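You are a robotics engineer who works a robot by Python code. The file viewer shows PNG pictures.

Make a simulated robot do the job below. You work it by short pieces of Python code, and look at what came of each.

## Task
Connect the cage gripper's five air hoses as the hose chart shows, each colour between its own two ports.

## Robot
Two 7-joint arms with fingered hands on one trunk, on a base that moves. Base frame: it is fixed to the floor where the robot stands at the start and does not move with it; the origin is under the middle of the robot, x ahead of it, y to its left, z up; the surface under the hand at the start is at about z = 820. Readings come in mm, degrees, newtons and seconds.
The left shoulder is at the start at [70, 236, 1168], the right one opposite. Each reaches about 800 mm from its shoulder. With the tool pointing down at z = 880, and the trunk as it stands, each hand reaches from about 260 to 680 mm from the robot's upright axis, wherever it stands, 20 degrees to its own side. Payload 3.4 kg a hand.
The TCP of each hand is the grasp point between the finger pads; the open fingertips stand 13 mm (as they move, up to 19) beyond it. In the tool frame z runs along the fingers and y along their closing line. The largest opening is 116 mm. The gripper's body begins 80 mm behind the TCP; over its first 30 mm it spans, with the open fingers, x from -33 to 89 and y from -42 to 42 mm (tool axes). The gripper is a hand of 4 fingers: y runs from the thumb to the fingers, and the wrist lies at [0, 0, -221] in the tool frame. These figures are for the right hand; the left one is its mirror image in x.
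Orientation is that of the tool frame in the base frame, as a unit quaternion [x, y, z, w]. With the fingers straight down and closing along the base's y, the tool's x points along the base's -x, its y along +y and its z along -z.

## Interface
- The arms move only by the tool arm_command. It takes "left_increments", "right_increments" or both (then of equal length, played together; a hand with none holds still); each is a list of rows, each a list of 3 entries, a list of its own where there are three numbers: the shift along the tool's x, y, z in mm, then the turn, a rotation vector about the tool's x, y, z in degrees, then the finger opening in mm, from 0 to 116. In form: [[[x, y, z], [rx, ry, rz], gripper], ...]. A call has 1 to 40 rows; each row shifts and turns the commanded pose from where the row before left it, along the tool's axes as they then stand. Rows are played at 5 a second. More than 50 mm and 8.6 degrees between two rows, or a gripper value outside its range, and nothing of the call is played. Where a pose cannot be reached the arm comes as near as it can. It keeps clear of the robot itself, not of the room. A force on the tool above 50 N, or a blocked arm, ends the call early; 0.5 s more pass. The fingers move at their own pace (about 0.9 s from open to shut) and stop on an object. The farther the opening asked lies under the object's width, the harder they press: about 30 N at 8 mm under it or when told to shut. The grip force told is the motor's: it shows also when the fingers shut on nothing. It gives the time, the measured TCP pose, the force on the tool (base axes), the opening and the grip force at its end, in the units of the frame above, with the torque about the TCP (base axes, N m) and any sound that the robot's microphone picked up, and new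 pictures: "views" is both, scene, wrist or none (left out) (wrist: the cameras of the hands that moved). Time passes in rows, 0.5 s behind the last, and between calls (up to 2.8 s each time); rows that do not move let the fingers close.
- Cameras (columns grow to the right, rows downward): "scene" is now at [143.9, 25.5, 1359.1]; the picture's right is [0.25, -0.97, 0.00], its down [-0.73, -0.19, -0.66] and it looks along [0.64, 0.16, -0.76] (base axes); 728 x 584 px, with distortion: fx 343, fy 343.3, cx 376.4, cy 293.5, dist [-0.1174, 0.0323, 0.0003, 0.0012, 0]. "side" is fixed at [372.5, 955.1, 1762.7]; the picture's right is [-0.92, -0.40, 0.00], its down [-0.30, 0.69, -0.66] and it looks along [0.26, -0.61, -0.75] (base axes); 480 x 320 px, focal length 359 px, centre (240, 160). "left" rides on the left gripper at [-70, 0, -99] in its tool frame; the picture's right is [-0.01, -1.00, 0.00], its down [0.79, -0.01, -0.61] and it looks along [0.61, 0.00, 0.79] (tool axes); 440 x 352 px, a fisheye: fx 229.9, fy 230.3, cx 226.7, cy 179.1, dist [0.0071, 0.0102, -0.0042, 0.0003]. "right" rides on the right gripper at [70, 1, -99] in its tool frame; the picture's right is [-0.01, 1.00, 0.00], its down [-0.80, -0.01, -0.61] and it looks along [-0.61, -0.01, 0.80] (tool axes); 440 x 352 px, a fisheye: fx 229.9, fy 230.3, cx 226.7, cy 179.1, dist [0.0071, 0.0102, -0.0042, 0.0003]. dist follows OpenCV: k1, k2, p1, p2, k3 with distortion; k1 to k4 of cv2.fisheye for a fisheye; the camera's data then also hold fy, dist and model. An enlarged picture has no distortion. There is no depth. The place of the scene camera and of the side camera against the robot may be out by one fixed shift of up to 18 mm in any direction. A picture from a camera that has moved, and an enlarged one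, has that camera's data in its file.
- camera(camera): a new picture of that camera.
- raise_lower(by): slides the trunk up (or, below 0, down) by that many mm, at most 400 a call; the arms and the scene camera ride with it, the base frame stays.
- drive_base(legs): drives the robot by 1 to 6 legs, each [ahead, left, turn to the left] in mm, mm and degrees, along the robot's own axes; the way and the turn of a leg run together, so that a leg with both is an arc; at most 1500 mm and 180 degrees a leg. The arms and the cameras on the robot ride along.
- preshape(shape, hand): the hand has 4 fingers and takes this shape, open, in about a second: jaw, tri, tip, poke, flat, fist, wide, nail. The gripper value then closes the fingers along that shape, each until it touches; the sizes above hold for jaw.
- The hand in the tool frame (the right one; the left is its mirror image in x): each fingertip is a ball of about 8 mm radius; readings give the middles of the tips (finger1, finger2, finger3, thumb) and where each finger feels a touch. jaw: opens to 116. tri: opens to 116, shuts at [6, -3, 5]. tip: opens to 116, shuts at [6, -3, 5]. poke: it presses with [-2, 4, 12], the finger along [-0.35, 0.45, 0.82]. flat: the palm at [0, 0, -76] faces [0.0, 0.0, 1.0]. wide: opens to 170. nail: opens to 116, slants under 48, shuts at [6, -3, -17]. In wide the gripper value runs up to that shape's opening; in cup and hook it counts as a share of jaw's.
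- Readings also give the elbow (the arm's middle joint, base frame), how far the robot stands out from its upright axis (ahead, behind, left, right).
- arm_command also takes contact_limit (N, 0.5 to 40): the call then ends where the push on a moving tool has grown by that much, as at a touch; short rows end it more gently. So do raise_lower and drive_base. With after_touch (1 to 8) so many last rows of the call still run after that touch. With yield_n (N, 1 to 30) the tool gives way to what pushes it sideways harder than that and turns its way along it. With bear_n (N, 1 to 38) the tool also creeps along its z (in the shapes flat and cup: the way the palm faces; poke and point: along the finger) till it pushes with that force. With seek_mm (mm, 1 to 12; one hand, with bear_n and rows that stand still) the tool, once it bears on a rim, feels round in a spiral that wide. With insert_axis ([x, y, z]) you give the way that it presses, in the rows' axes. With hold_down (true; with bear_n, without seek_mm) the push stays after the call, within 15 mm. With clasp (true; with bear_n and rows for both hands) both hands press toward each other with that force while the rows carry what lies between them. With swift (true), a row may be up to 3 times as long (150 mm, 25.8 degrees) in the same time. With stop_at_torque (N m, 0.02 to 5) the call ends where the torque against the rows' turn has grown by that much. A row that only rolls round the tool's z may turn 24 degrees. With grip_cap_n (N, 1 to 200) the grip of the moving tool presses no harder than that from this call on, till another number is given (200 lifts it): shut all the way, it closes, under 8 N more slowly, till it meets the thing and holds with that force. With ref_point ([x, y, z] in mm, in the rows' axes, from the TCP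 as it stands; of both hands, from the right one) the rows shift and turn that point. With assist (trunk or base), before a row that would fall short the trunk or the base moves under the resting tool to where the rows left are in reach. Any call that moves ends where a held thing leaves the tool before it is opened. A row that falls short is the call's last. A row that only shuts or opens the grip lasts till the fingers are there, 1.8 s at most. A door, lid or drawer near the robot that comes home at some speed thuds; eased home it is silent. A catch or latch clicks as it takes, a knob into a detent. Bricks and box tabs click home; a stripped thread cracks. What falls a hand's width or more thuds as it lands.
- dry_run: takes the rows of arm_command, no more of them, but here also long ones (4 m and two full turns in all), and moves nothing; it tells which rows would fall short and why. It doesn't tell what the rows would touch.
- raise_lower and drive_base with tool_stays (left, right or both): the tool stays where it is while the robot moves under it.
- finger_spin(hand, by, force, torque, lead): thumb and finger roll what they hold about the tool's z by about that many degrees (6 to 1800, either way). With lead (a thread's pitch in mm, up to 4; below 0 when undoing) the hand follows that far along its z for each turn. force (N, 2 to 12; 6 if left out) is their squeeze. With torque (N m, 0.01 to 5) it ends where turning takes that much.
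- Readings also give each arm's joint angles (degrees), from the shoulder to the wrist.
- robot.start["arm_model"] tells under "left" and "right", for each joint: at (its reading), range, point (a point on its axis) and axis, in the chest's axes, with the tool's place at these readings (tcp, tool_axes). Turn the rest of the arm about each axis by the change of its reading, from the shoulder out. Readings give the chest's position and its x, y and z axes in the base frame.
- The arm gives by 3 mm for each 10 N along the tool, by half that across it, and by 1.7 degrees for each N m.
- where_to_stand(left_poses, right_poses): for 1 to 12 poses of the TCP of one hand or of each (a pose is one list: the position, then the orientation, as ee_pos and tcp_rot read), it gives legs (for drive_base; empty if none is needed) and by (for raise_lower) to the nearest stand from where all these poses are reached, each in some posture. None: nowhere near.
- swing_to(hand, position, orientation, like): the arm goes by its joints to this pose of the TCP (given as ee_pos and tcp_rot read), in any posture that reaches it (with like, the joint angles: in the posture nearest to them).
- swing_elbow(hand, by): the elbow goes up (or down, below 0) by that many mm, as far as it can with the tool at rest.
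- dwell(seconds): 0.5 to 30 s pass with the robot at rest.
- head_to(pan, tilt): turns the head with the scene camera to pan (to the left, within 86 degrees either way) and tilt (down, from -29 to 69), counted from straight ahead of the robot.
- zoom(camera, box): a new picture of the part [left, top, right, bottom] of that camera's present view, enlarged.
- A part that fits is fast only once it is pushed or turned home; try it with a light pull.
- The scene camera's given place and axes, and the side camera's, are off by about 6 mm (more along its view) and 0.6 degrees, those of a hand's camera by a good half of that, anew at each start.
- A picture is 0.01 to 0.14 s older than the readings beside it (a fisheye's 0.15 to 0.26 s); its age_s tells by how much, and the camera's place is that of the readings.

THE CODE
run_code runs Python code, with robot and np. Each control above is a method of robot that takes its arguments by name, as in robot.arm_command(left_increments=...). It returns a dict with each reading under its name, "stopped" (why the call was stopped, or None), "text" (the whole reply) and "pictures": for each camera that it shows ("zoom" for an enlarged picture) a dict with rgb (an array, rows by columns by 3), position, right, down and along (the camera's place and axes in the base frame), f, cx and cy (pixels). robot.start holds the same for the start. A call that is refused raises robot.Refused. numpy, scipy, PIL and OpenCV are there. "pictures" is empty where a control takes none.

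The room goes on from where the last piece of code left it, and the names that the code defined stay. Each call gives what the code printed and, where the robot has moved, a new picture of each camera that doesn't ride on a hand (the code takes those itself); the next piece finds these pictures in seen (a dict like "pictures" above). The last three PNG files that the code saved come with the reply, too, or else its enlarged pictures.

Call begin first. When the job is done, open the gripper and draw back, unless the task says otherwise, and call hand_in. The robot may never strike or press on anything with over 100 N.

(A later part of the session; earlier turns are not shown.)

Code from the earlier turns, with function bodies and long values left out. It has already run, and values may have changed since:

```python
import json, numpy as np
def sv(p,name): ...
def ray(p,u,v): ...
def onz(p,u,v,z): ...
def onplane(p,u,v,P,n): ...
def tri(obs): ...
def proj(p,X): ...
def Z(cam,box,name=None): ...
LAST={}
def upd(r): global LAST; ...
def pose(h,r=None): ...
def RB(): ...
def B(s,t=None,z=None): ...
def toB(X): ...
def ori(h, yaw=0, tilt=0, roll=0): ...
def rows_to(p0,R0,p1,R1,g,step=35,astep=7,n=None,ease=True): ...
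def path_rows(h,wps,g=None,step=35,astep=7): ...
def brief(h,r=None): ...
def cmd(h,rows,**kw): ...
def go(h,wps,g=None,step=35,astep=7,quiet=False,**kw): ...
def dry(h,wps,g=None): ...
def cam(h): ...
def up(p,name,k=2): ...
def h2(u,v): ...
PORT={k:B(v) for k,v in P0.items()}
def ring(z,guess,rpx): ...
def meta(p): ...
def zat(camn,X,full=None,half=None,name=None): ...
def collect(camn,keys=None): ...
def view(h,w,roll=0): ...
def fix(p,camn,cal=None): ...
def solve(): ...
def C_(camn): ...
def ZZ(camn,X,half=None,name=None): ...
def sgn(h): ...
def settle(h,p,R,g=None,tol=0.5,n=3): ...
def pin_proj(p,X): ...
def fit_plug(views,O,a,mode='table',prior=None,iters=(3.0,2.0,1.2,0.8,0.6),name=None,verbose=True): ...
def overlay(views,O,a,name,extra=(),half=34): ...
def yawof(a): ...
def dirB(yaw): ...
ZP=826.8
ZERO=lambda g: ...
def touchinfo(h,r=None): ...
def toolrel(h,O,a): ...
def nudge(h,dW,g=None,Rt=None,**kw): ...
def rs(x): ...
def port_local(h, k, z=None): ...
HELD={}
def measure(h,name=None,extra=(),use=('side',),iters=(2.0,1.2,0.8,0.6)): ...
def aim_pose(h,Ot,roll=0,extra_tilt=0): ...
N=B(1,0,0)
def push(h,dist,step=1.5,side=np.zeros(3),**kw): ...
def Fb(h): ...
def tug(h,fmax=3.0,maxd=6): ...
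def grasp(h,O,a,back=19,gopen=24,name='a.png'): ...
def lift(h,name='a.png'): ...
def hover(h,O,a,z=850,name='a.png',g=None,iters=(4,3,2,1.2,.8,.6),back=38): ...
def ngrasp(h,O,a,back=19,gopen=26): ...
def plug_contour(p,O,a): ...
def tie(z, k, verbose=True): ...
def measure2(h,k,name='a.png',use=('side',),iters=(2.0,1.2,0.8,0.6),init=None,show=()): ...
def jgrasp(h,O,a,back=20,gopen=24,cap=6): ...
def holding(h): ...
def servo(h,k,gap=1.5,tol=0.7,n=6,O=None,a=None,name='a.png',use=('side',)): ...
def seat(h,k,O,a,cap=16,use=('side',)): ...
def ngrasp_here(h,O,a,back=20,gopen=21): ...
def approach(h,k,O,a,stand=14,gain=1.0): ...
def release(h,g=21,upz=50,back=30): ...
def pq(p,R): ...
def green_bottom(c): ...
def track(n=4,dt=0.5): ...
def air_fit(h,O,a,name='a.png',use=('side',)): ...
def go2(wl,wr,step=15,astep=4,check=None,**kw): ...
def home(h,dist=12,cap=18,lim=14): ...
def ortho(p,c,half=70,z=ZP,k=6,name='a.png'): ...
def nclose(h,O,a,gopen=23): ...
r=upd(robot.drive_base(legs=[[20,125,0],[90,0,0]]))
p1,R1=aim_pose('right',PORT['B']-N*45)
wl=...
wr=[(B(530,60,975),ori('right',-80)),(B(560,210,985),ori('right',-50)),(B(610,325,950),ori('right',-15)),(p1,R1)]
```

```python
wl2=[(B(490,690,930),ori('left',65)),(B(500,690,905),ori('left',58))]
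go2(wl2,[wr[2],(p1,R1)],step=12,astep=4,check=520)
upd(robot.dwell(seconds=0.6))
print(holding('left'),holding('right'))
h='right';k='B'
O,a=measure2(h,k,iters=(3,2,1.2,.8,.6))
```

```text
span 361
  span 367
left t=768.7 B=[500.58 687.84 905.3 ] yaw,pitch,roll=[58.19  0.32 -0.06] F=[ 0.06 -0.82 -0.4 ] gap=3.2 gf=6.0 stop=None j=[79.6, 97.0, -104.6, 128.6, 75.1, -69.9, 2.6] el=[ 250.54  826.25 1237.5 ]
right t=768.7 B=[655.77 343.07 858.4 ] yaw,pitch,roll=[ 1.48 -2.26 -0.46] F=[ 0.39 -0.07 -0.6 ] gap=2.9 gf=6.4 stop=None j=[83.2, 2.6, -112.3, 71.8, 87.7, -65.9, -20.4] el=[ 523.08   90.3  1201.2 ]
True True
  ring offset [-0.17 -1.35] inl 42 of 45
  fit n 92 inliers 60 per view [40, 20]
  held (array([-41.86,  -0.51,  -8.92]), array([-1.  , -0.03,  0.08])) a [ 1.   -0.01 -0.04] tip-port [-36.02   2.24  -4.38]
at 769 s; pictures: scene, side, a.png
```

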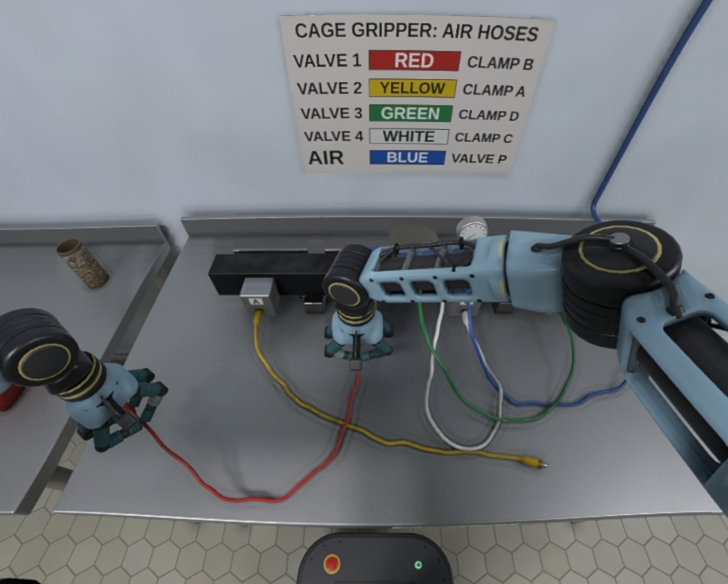

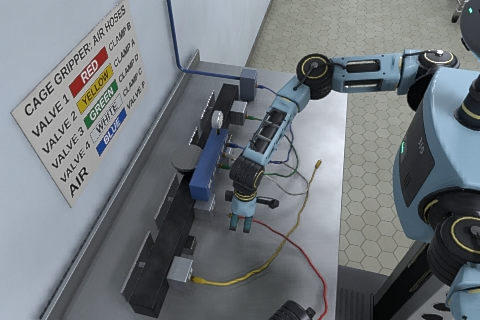

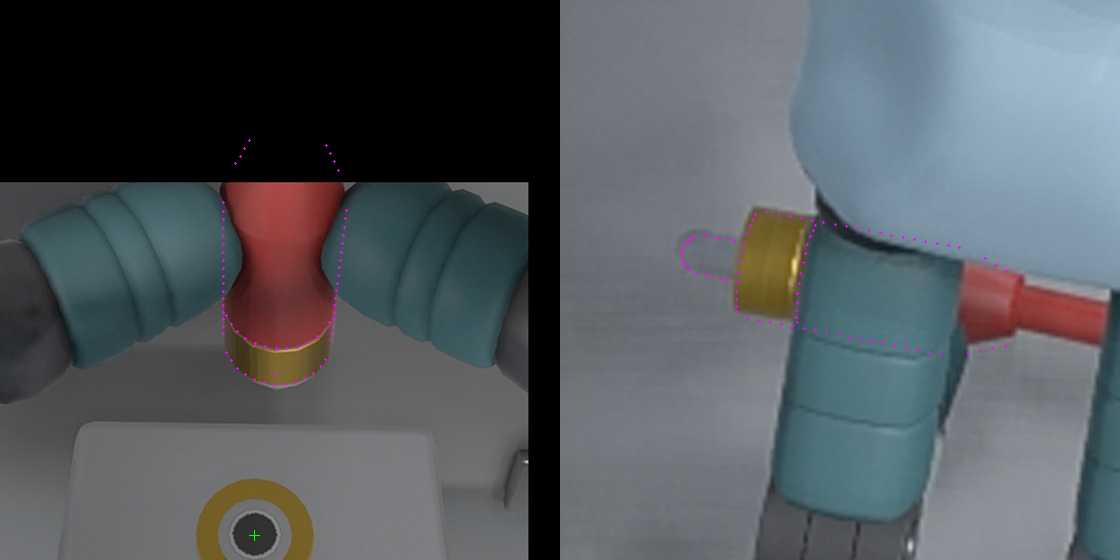

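```python
print(touchinfo('right')); print(touchinfo('left'))
up(C_('right'),'b.png')
O,a=measure2(h,k,iters=(2,1.2,.8,.6),init=(0.5,0,0.5))
Z('side',[215,195,275,235],'c.png')
```

```text
tips [[19.4, 9.1, -17.3], [-18.6, 11.3, -18.1], [-18.6, -12.2, -17.3], [18.6, -7.4, -16.4]] touch [None, [-18.7, 7.1, -15.8], [-17.7, -6.2, -14.5], None]
tips [[-19.2, 8.8, -17.1], [18.6, 12.9, -18.3], [19.5, -11.6, -18.1], [-18.6, -7.9, -17.7]] touch [None, [19.1, 7.2, -17.5], [17.9, -6.2, -16.8], None]
  ring offset [-0.07 -1.28] inl 42 of 44
  fit n 95 inliers 60 per view [40, 20]
  held (array([-42.01,  -0.44,  -9.03]), array([-1.  , -0.03,  0.06])) a [ 1.   -0.01 -0.01] tip-port [-35.88   2.22  -4.13]
at 769 s; pictures: b.png, a.png, c.png
```

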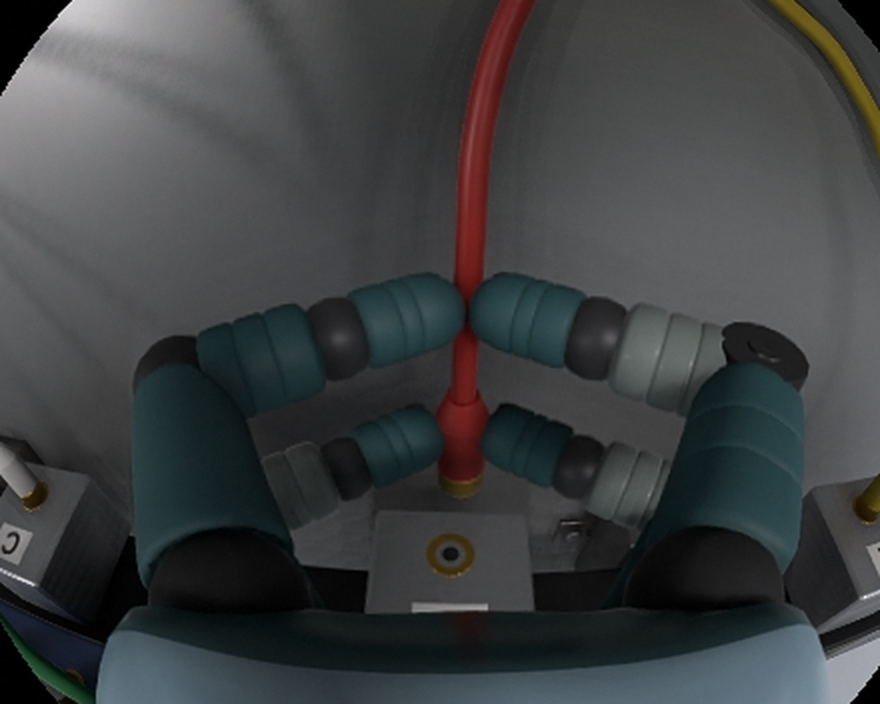

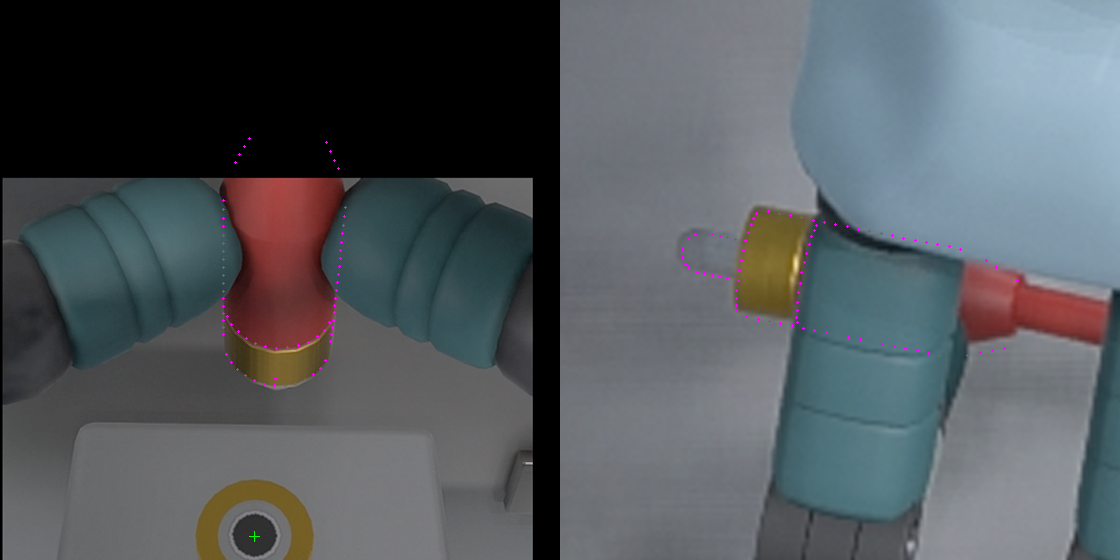

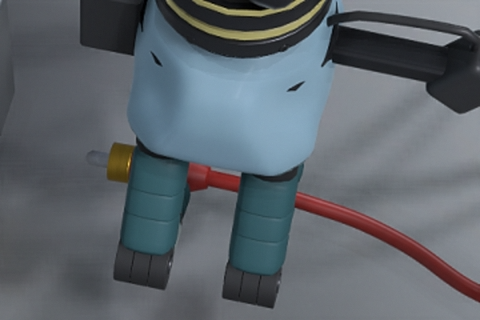

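```python
h='right'
p,R=pose(h); pb=toB(p)
go(h,[(B(pb[0]-4,pb[1],821),ori(h,0))],step=9,astep=2,quiet=True)
r=cmd(h,[ZERO(0)]*5,bear_n=3); print(brief(h)[:130],touchinfo(h))
r=cmd(h,[ZERO(17)]*6,bear_n=3); print(brief(h)[:130],touchinfo(h))
p,R=pose(h); O=p+R@np.array([-42,0,-15]); O[2]=ZP; a=dirB(0)
O,a=fit_plug([ZZ(h,O-12*a,45)],O,a,name='a.png',iters=(4,3,2,1.2,.8,.6)); print(toolrel(h,O,a),toB(O),yawof(a))
up(C_(h),'b.png'); print(touchinfo('left'))
```

```text
right t=772.3 B=[652.34 341.43 815.9 ] yaw,pitch,roll=[ 0.09 -0.25  0.21] F=[ 0.11 -0.06 -0.51] gap=2.9 gf=5.8 stop=None j=[76.9,  tips [[19.4, 9.1, -17.3], [-18.6, 11.3, -18.1], [-18.6, -12.2, -17.3], [18.6, -7.4, -16.4]] touch [None, [-17.7, 7.1, -16.3], [-19.2, -6.5, -15.2], None]
right t=774.4 B=[653.96 342.57 810.4 ] yaw,pitch,roll=[-0.02 -0.37  0.31] F=[ 0.07 -0.22  0.25] gap=18.3 gf=0.0 stop=None j=[76.3, tips [[19.2, 16.2, -18.0], [-18.9, 17.3, -17.7], [-19.1, -16.8, -18.0], [19.0, -16.6, -17.5]] touch [[20.6, 13.9, -9.2], None, [-15.8, -13.9, -11.2], [21.0, -14.0, -8.8]]
  fit n 65 inliers 60 per view [60]
(array([-39.04,  -2.24, -16.15]), array([-1.  ,  0.01,  0.01])) [692.89 340.23 826.8 ] 0.753049133764011
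tips [[-19.2, 8.8, -17.1], [18.6, 12.9, -18.3], [19.5, -11.6, -18.1], [-18.6, -7.9, -17.7]] touch [None, [19.3, 6.7, -16.9], [17.7, -6.9, -15.8], None]
at 774 s; pictures: scene, side, a.png, b.png
```

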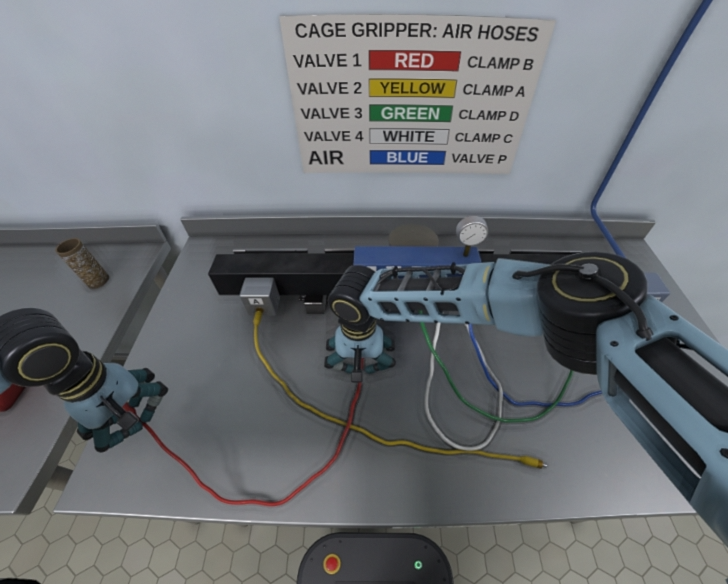

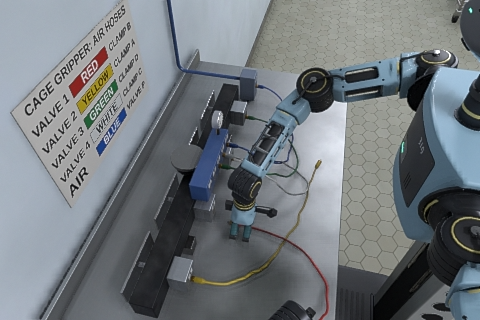

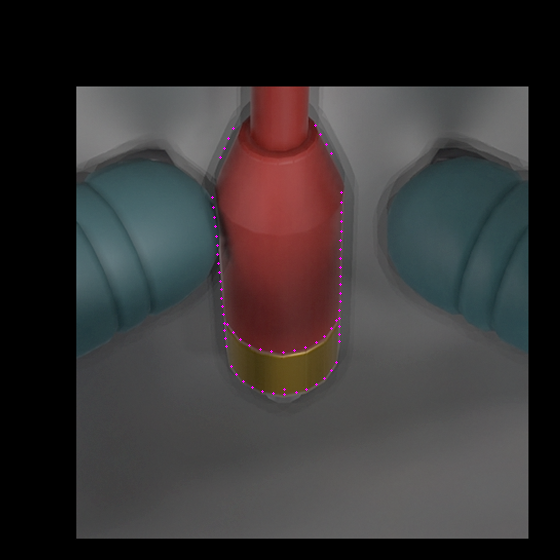

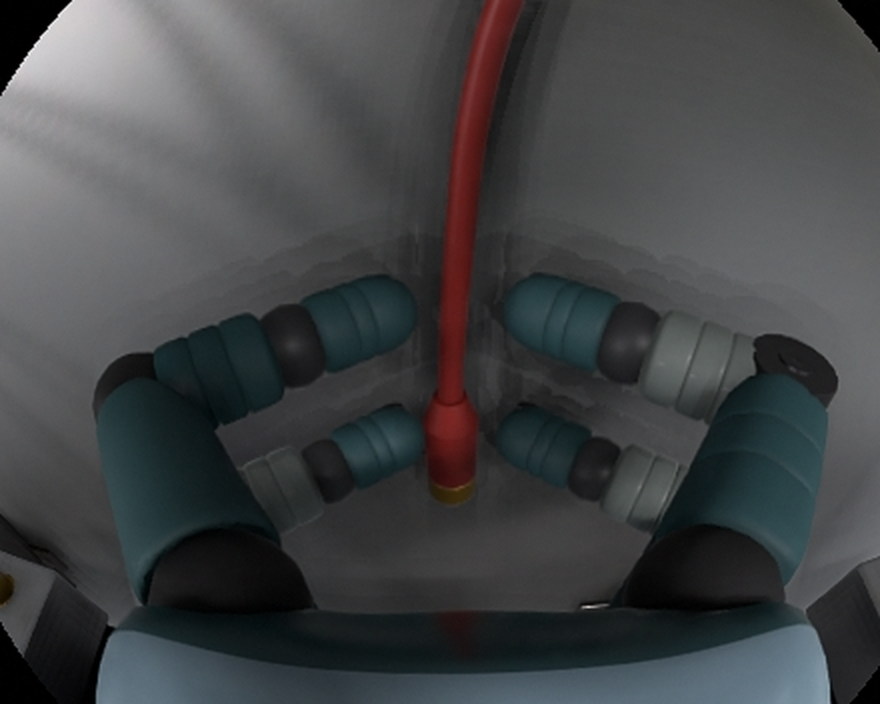

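```python
S=seen['scene']
S=C_('scene')
print(toB(onz(S,56,512,820)),toB(onz(S,170,245,820)))
nclose(h,O,a,gopen=17)
lift(h,'b.png')
p1,R1=aim_pose(h,PORT['B']-N*32)
go(h,[(p1,R1)],step=10,astep=3); upd(robot.dwell(seconds=0.5))
O,a=measure2(h,k,iters=(3,2,1.2,.8,.6)); print(touchinfo(h)); print(touchinfo('left'))
```

```text
[374.13 830.27 820.  ] [1004.32  876.22  820.  ]
  right t=776.1 B=[653.97 342.06 810.7 ] yaw,pitch,roll=[-0.02 -0.25  0.21] F=[-0.16 -0.57  3.38] gap=16.6 gf=0.0 stop=None j=[
   tips [[19.1, 17.2, -16.8], [-18.9, 17.3, -17.7], [-19.5, -17.1, -17.6], [19.5, -16.4, -17.4]] touch [[22.0, 13.6, -7.4], None, None, [21.0, -14.4, -7.6]]
   5.7 tips [[19.1, 10.2, -16.5], [-19.4, 13.0, -19.0], [-19.0, -11.6, -18.0], [18.8, -7.9, -15.9]] touch [None, [-18.8, 7.0, -15.8], [-18.9, -7.5, -16.0], [20.8, -5.0, -8.6]]
  right t=778.7 B=[653.99 342.16 810.8 ] yaw,pitch,roll=[-0.02 -0.24  0.09] F=[ 0.09 -0.16  0.94] gap=3.4 gf=5.6 stop=None j=[7
   tips [[19.1, 10.2, -16.5], [-19.4, 13.0, -19.0], [-19.0, -11.6, -18.0], [18.8, -7.9, -15.9]] touch [None, [-18.6, 6.3, -15.4], [-19.5, -6.8, -16.0], [22.3, -4.9, -8.8]]
(array([-38.97,   0.  , -15.84]), array([-1.,  0.,  0.]))
  lifted 6.2 tips [[19.1, 10.2, -16.5], [-19.4, 13.0, -19.0], [-19.0, -11.6, -18.0], [18.8, -7.9, -15.9]] touch [None, [-18.7, 6.4, -15.9], [-19.7, -7.5, -15.5], None]
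  fit n 50 inliers 50 per view [50]
  held (array([-41.73,   0.27, -12.99]), array([-1.  , -0.01,  0.03])) O [694.98 342.   848.66] a [ 1.   -0.01 -0.03]
right t=781.4 B=[669.21 341.53 859.2 ] yaw,pitch,roll=[ 0.44 -1.62  0.08] F=[-0.94 -0.14 -0.2 ] gap=3.4 gf=6.4 stop=None j=[81.2, 2.2, -109.4, 67.1, 87.7, -67.6, -23.7] el=[ 521.93   90.7  1193.1 ]
  ring offset [-1.   -0.03] inl 48 of 49
  fit n 102 inliers 64 per view [48, 16]
  held (array([-42.65,  -0.09, -12.68]), array([-1.  , -0.01,  0.03])) a [ 1. -0.  0.] tip-port [-22.16   0.7   -1.31]
tips [[19.1, 10.2, -16.5], [-19.4, 13.0, -19.0], [-19.0, -11.6, -18.0], [18.8, -7.9, -15.9]] touch [None, [-18.0, 7.0, -15.9], [-19.5, -7.4, -15.5], None]
tips [[-19.2, 8.8, -17.1], [18.6, 12.9, -18.3], [19.5, -11.6, -18.1], [-18.6, -7.9, -17.7]] touch [None, [19.1, 7.0, -17.0], [18.0, -6.8, -16.1], None]
at 782 s; pictures: scene, side, b.png, a.png
```

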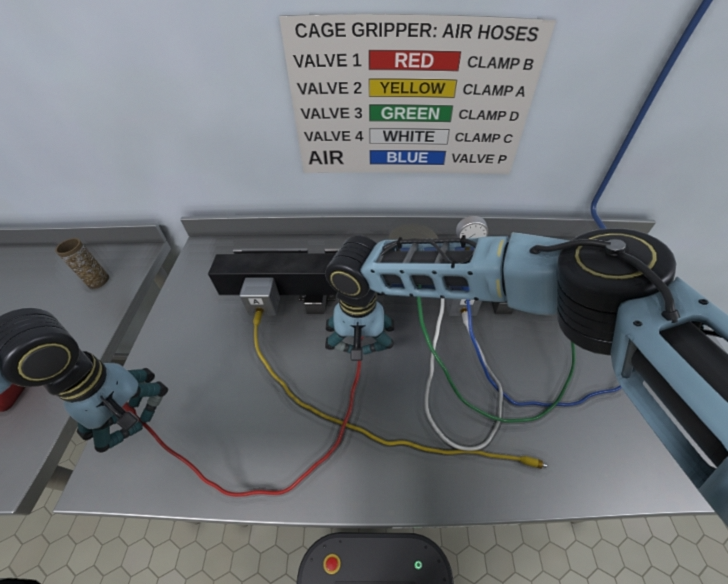

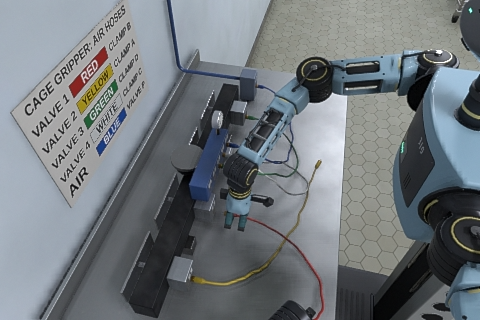

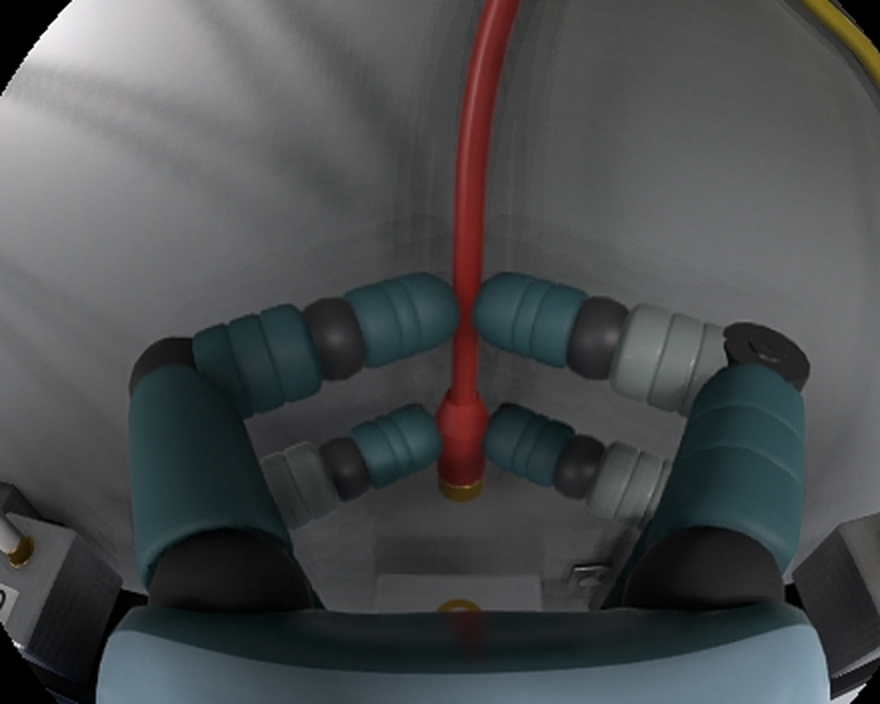

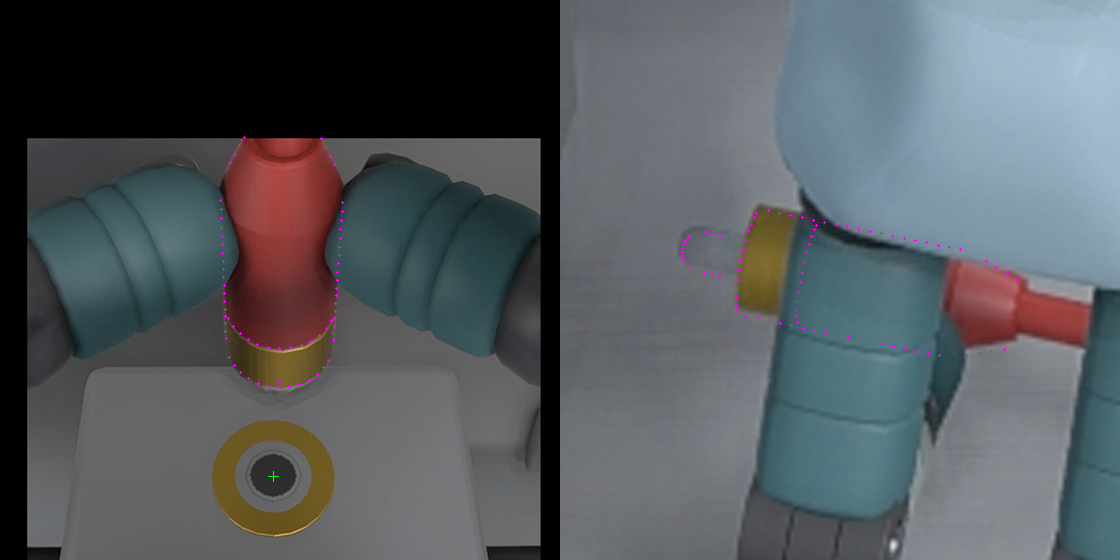

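```python
approach(h,k,O,a,gain=0,stand=14)
O,a,ok=servo(h,k)
print(ok,touchinfo(h))
if ok:
    res=seat(h,k,O,a); print(res)
print(touchinfo('left'))
```

```text
stop: None
right t=784.1 B=[687.37 341.51 862.1 ] yaw,pitch,roll=[ 0.44 -1.73  0.07] F=[ 0.44 -0.02 -0.24] gap=3.4 gf=5.6 stop=None j=[80.5,  tips [[19.1, 10.2, -16.5], [-19.4, 13.0, -19.0], [-19.0, -11.6, -18.0], [18.8, -7.9, -15.9]] touch [None, [-18.1, 7.0, -15.9], [-19.3, -6.5, -16.4], None]
  ring offset [-1.74 -1.54] inl 40 of 44
  fit n 111 inliers 83 per view [42, 41]
  held (array([-41.03,  -1.39, -11.22]), array([-1.  , -0.  , -0.02])) a [1.   0.   0.05] tip-port [-5.33  0.5   2.08]
  ring offset [-0.66 -1.53] inl 41 of 43
  fit n 114 inliers 80 per view [41, 39]
  held (array([-42.51,   0.37, -11.94]), array([-1.  , -0.  , -0.03])) a [1.   0.   0.05] tip-port [-3.9   0.29  1.32]
  ring offset [-0.39 -1.57] inl 35 of 40
  fit n 112 inliers 73 per view [39, 34]
  held (array([-42.17,  -0.09, -12.3 ]), array([-1.  , -0.  , -0.02])) a [1.   0.   0.04] tip-port [-1.76 -0.68  0.41]
  ring offset [ 0.42 -0.26] inl 32 of 36
  fit n 115 inliers 80 per view [43, 37]
  held (array([-42.39,   1.69, -14.17]), array([-1.  , -0.01, -0.02])) a [1.   0.   0.05] tip-port [-1.62  0.26 -0.36]
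True tips [[19.1, 10.2, -16.5], [-19.4, 13.0, -19.0], [-19.0, -11.6, -18.0], [18.8, -7.9, -15.9]] touch [None, [-18.3, 6.9, -15.9], [-19.1, -6.6, -15.8], None]
  O now [736.34 341.97 874.34] F [-1.11  0.6   0.1 ] stop stopped in row 6 (right hand): the force on the tool changed by as muc
  depth 3.2836448940234435 16.2 tips [[18.5, 8.4, -16.8], [-18.8, 12.8, -18.0], [-19.7, -11.9, -18.3], [18.8, -7.9, -15.9]] touch [None, [-19.5, 7.0, -17.0], [-19.0, -6.3, -16.9], None]
  !! heard: snap
  O now [743.22 343.   874.94] F [-10.83   0.77  -0.5 ] stop 
   snap right t=792.6 B=[701.29 341.02 859.5 ] yaw,pitch,roll=[ 0.44 -1.73  0.07] F=[-10.83   0.77  -0.5 ] gap=3.2 gf=15.9 stop=None j=[79 tips [[18.6, 8.8, -17.9], [-18.8, 12.8, -18.0], [-19.7, -11.9, -18.3], [18.8, -7.9, -15.9]] touch [None, [-19.3, 7.0, -16.6], [-18.6, -6.1, -16.7], None]
snap
tips [[-19.2, 8.8, -17.1], [18.6, 12.9, -18.3], [19.5, -11.6, -18.1], [-18.6, -7.9, -17.7]] touch [None, [18.9, 7.2, -17.0], [18.7, -6.5, -16.1], None]
at 793 s; pictures: scene, side, a.png
```

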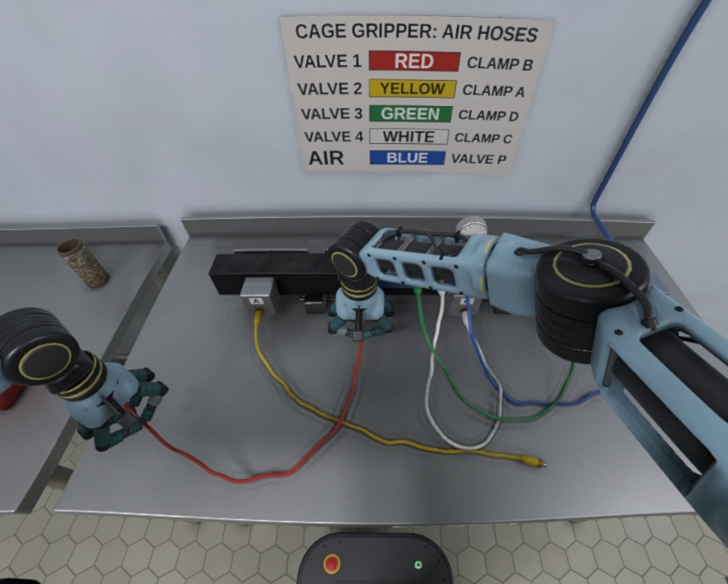

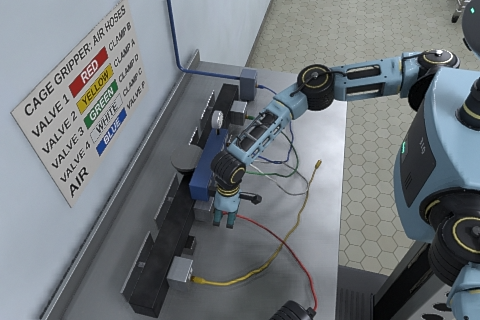

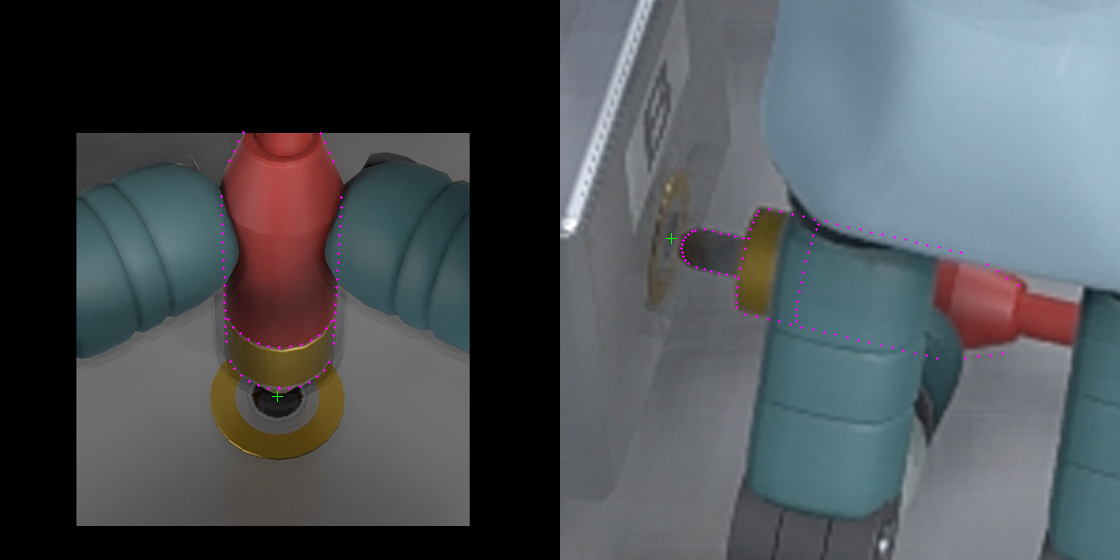

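```python
tug(h,fmax=2.0,maxd=9)
release(h)
cmd(h,[ZERO(26)],grip_cap_n=200)
S=C_('scene'); 
p=ZZ('side',PORT['B']-N*15,45); sv(p,'b.png') if False else None
from PIL import Image
Image.fromarray(p['rgb']).save('b.png')
up(S,'a.png'); print(touchinfo('left'))
```

```text
tug [(1.0, -8.2, 701.1), (2.0, -7.6, 701.1), (3.0, -4.2, 700.9), (3.5, -4.5, 700.9), (4.0, -2.0, 702.1), (4.5, -1.4, 702.1), (5.0, -1.3, 702.1), (5.5, 1.5, 701.9), (6.0, 3.4, 701.7)]
   tips [[18.8, 19.0, -17.1], [-18.8, 19.2, -17.9], [-18.4, -17.4, -18.1], [19.4, -18.5, -17.8]] touch None
right t=804.2 B=[656.77 340.05 909.3 ] yaw,pitch,roll=[ 0.55 -1.73  0.07] F=[-0.51 -0.01  0.9 ] gap=21.9 gf=0.1 stop=None j=[86.9, 6.1, -106.6, 76.8, 89.2, -72.1, -19.4] el=[ 525.35   74.78 1221.6 ]
tips [[-19.2, 8.8, -17.1], [19.4, 11.4, -18.4], [19.5, -11.6, -18.1], [-18.6, -7.9, -17.7]] touch [None, [18.5, 6.4, -15.8], [18.4, -6.4, -16.2], None]
at 805 s; pictures: scene, side, b.png, a.png
```

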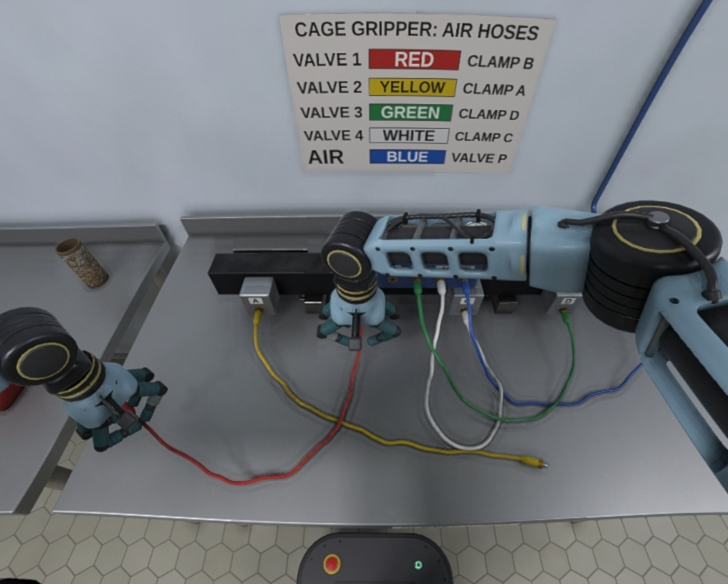

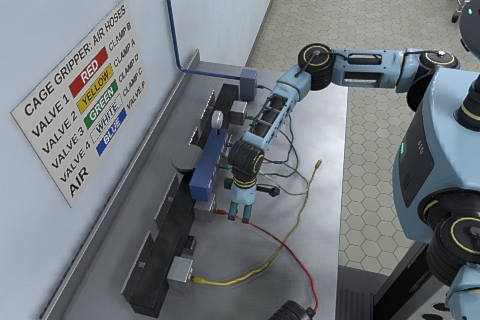

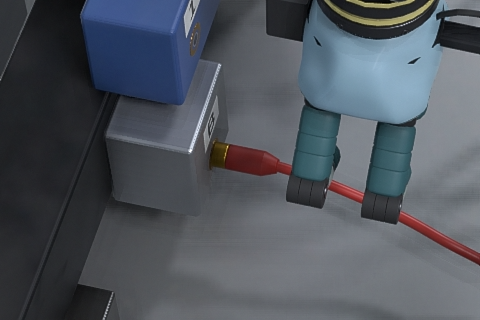

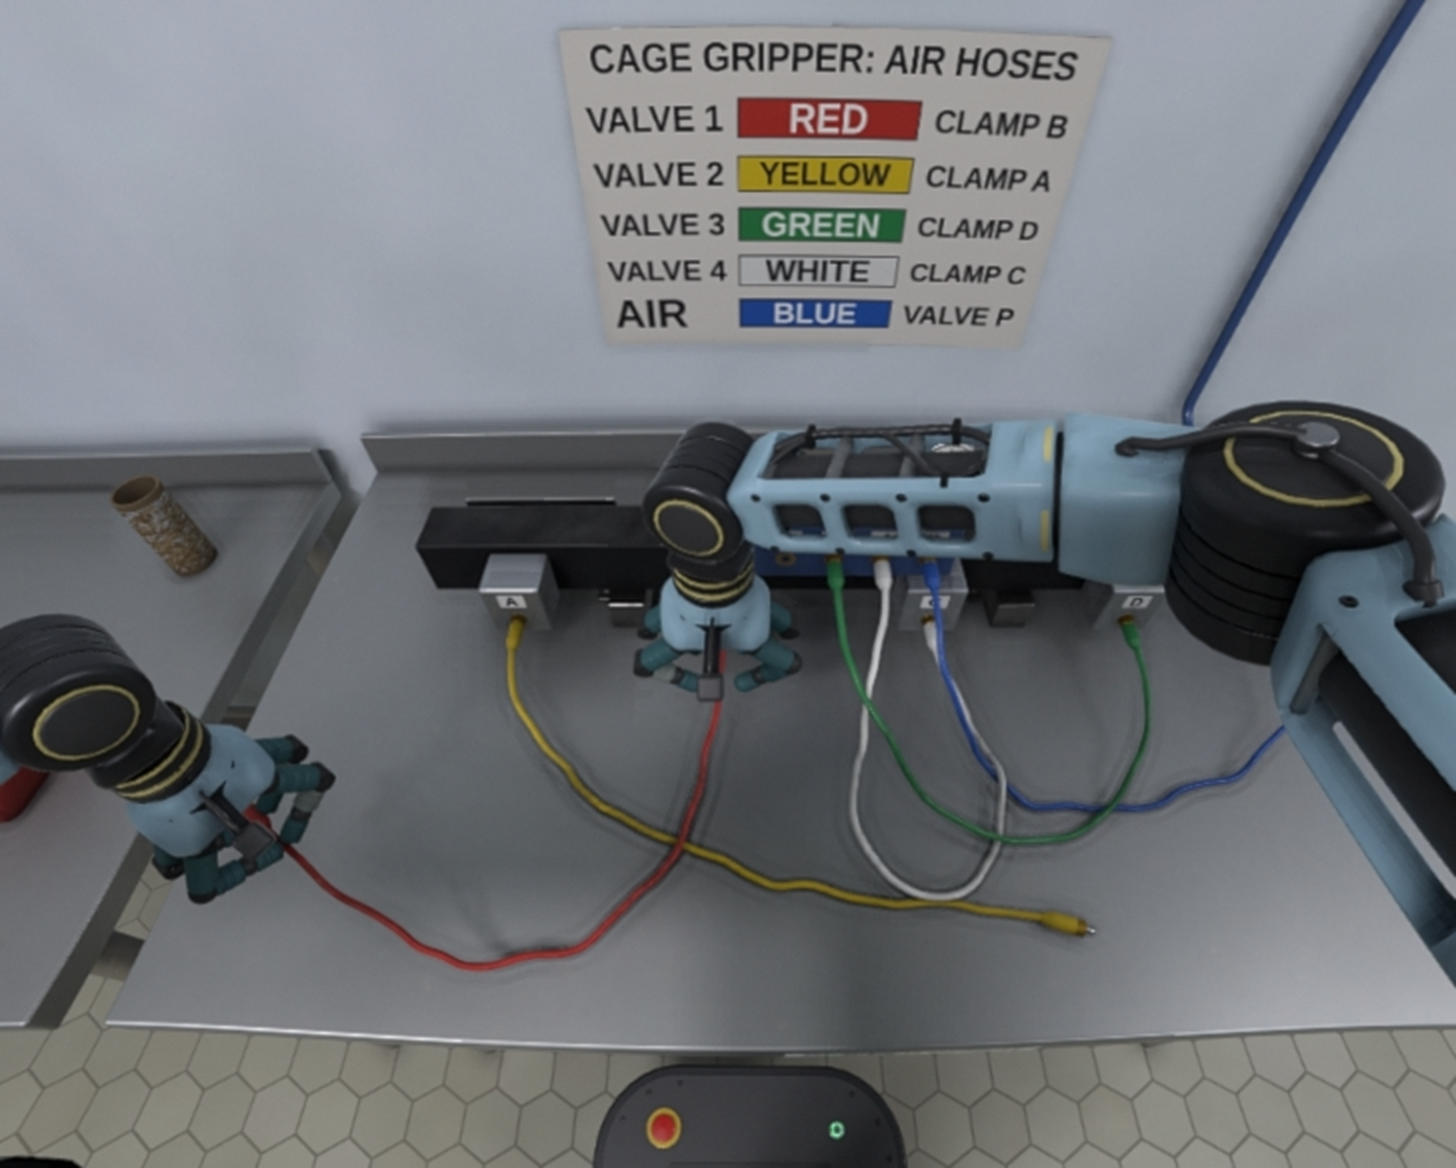

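```python
h='left'
p,R=pose(h); pb=toB(p)
w=[(B(pb[0],pb[1],822),ori(h,58))]
t=dry(h,[(B(pb[0],pb[1],808),ori(h,58))]); print(t[:60]); assert 'every row' in t
go(h,w,step=12,astep=2,quiet=True)
r=cmd(h,[ZERO(0)]*5,bear_n=3); print(brief(h)[:130],touchinfo(h))
r=cmd(h,[ZERO(17)]*6,bear_n=3); print(brief(h)[:130],touchinfo(h))
p,R=pose(h); O=p+R@np.array([40,0,-15]); O[2]=ZP; a=dirB(58)
O,a=fit_plug([ZZ(h,O-12*a,45)],O,a,name='a.png',iters=(4,3,2,1.2,.8,.6)); print(toolrel(h,O,a),toB(O),yawof(a))
OL,aL=O,a
up(C_(h),'b.png')
```

```text
every row is in reach
left fingertips at the last pose, as n
left t=808.1 B=[500.42 688.68 819.1 ] yaw,pitch,roll=[57.68 -0.25 -0.03] F=[ 0.24  0.09 -0.3 ] gap=2.9 gf=6.2 stop=None j=[70.5, 8 tips [[-19.2, 8.8, -17.1], [19.4, 11.4, -18.4], [19.5, -11.6, -18.1], [-18.6, -7.9, -17.7]] touch [None, [19.1, 7.2, -16.5], [17.8, -6.9, -16.0], None]
left t=810.3 B=[499.02 689.94 814.2 ] yaw,pitch,roll=[57.68 -0.25 -0.03] F=[0.2  0.3  0.01] gap=17.3 gf=0.0 stop=None j=[70.1, 86. tips [[-19.1, 15.9, -17.8], [19.1, 16.7, -17.4], [19.9, -16.3, -17.3], [-18.7, -17.4, -17.3]] touch None
  fit n 69 inliers 52 per view [52]
(array([ 35.13,   1.99, -12.44]), array([1.  , 0.05, 0.  ])) [519.44 718.52 826.79] 54.56440156969828
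at 810 s; pictures: scene, side, a.png, b.png
```

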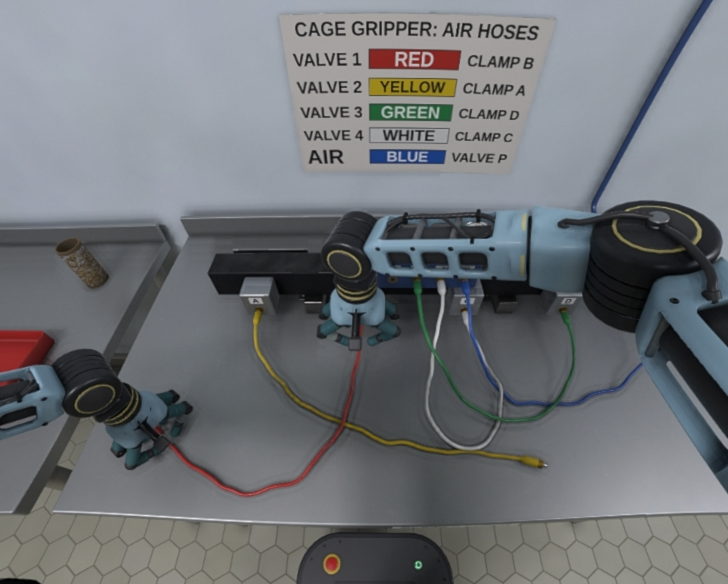

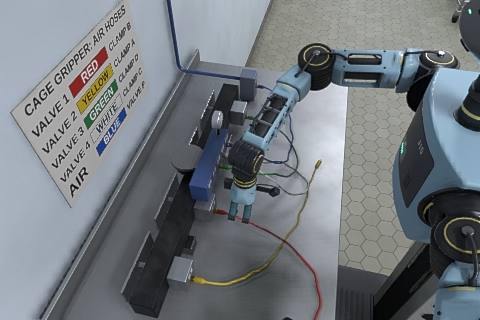

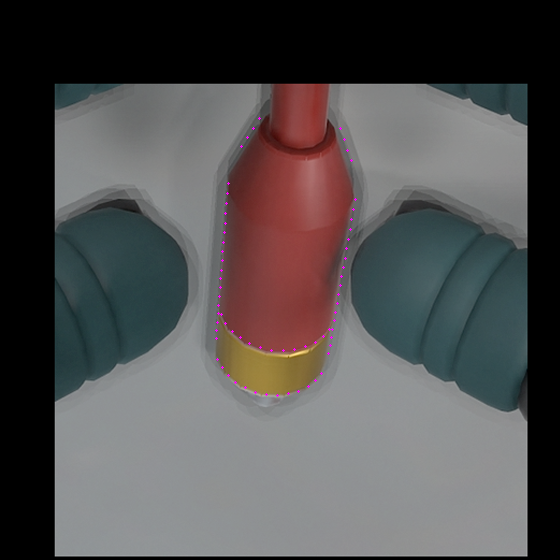

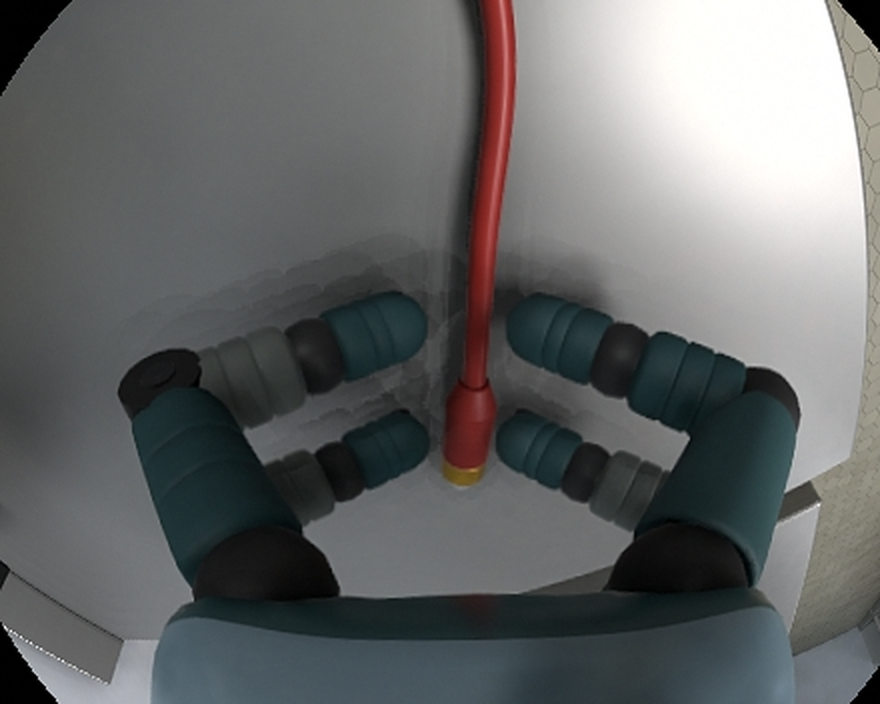

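```python
OL,aL=ngrasp_here('left',OL,aL,back=20,gopen=20)
print(HELD['left'])
h='right'
S=C_('scene')
rr=onz(S,*h2(1042,918),ZP); tt=onz(S,*h2(1095,930),ZP); aY=(tt-rr)/np.linalg.norm(tt-rr); OY=tt-9*aY
print(toB(OY),yawof(aY))
tcp=OY-38*aY; tcp[2]=900
w=[(B(620,320,990),ori(h,-15)),(B(520,180,980),ori(h,-65)),(tcp,ori(h,yawof(aY)))]
print(dry(h,w)); t2=tcp.copy(); t2[2]=808; print(dry(h,w+[(t2,ori(h,yawof(aY)))]))
```

```text
fit n 70 inliers 70 per view [70]
  rel [ 42.79  -0.93 -10.89] [1. 0. 0.]
  fit n 70 inliers 60 per view [60]
  rel [ 40.48  -2.58 -10.88] [1. 0. 0.]
  left t=814.2 B=[499.54 687.11 811.1 ] yaw,pitch,roll=[54.69  0.    0.  ] F=[-0.21  0.19  0.8 ] gap=20.3 gf=0.1 stop=None j=[6
   tips [[-19.1, 18.1, -17.5], [19.0, 18.4, -17.0], [19.5, -18.3, -17.6], [-18.6, -17.7, -19.0]] touch [[-19.0, 16.5, -7.3], [19.1, 15.1, -8.3], [19.7, -15.3, -9.1], [-23.0, -15.4, -8.1]]
   6.3 tips [[-18.9, 10.0, -17.9], [18.8, 13.1, -18.2], [18.6, -12.7, -17.7], [-18.8, -8.2, -16.7]] touch [None, [18.9, 6.7, -16.8], [18.5, -7.3, -16.9], [-20.9, -5.3, -7.6]]
  left t=816.8 B=[499.41 687.54 811.1 ] yaw,pitch,roll=[54.69  0.26  0.03] F=[-0.1   0.57  3.06] gap=3.7 gf=6.2 stop=None j=[69
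   tips [[-18.9, 10.0, -17.9], [18.8, 13.1, -18.2], [18.6, -12.7, -17.7], [-18.8, -8.2, -16.7]] touch [None, [19.8, 7.4, -16.8], [19.1, -7.1, -17.2], [-21.0, -5.0, -8.2]]
(array([ 39.61,   0.  , -15.86]), array([1., 0., 0.]))
[455.33  36.92 826.8 ] -105.0537105698665
every row is in reach
right fingertips at the last pose, as now bent (base frame): [[468.0, 170.0, 917.0], [465.0, 132.0, 918.0], [423.0, 136.0, 918.0], [426.0, 173.0, 918.0]]
every row is in reach
right fingertips at the last pose, as now bent (base frame): [[468.0, 170.0, 825.0], [465.0, 132.0, 826.0], [423.0, 136.0, 826.0], [426.0, 174.0, 826.0]]
at 817 s; pictures: scene, side, 1418_zoom.png, 1421_zoom.png
```

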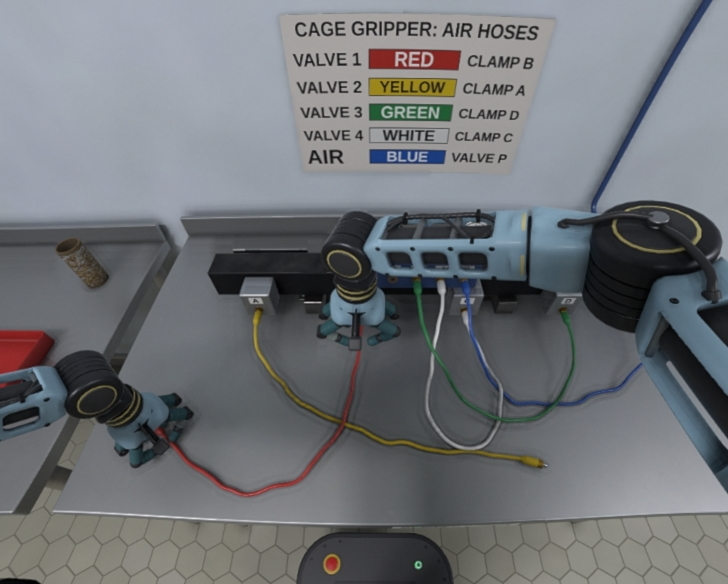

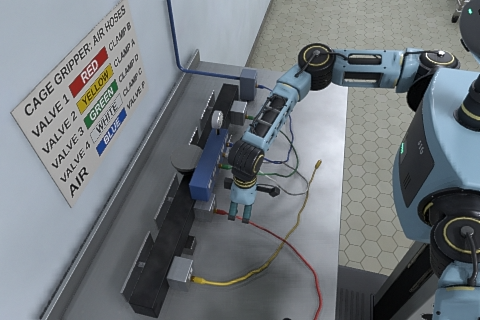

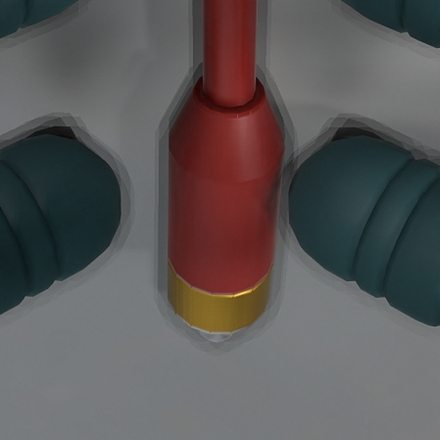

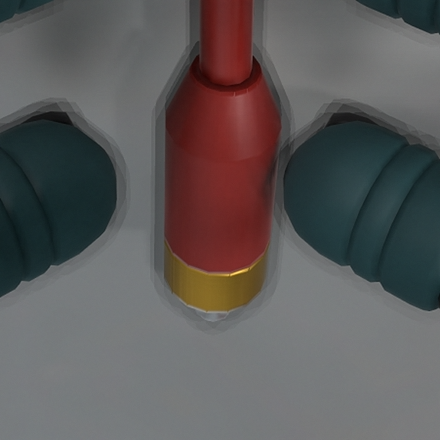

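```python
go(h,w,g=24,step=25,astep=7)
OY,aY=hover(h,OY,aY,z=870,name='a.png',iters=(6,5,4,3,2,1.2,.8,.6))
up(C_(h),'b.png'); print(brief('left')[:130],touchinfo('left'))
Z('side',[270,130,350,210],'c.png')
```

```text
right t=821.0 B=[464.67  73.18 901.5 ] yaw,pitch,roll=[-104.83    0.16   -0.01] F=[0.25 0.87 0.8 ] gap=24.0 gf=0.1 stop=None j=[91.2, 76.7, -121.6, 141.9, 65.4, -71.4, 83.6] el=[ 332.92 -181.78 1229.8 ]
right t=822.7 B=[467.27  73.54 868.  ] yaw,pitch,roll=[-105.48    0.16   -0.01] F=[-0.48  0.18  0.7 ] gap=24.0 gf=0.1 stop=None j=[86.5, 73.0, -123.1, 137.6, 60.8, -67.0, 85.9] el=[ 348.8  -180.39 1220.8 ]
  fit n 72 inliers 67 per view [67]
  plug [455.72  38.15 826.8 ] -107.51607024736325
left t=823.2 B=[498.73 686.54 811.7 ] yaw,pitch,roll=[54.79  0.19  0.12] F=[-0.77 -0.25  2.24] gap=3.4 gf=6.3 stop=None j=[68.4, 8 tips [[-18.9, 10.0, -17.9], [18.8, 13.1, -18.2], [18.6, -12.7, -17.7], [-18.8, -8.2, -16.7]] touch [None, [19.9, 6.7, -16.6], [18.8, -7.2, -17.4], [-20.9, -5.5, -8.1]]
at 823 s; pictures: scene, side, a.png, b.png, c.png
```

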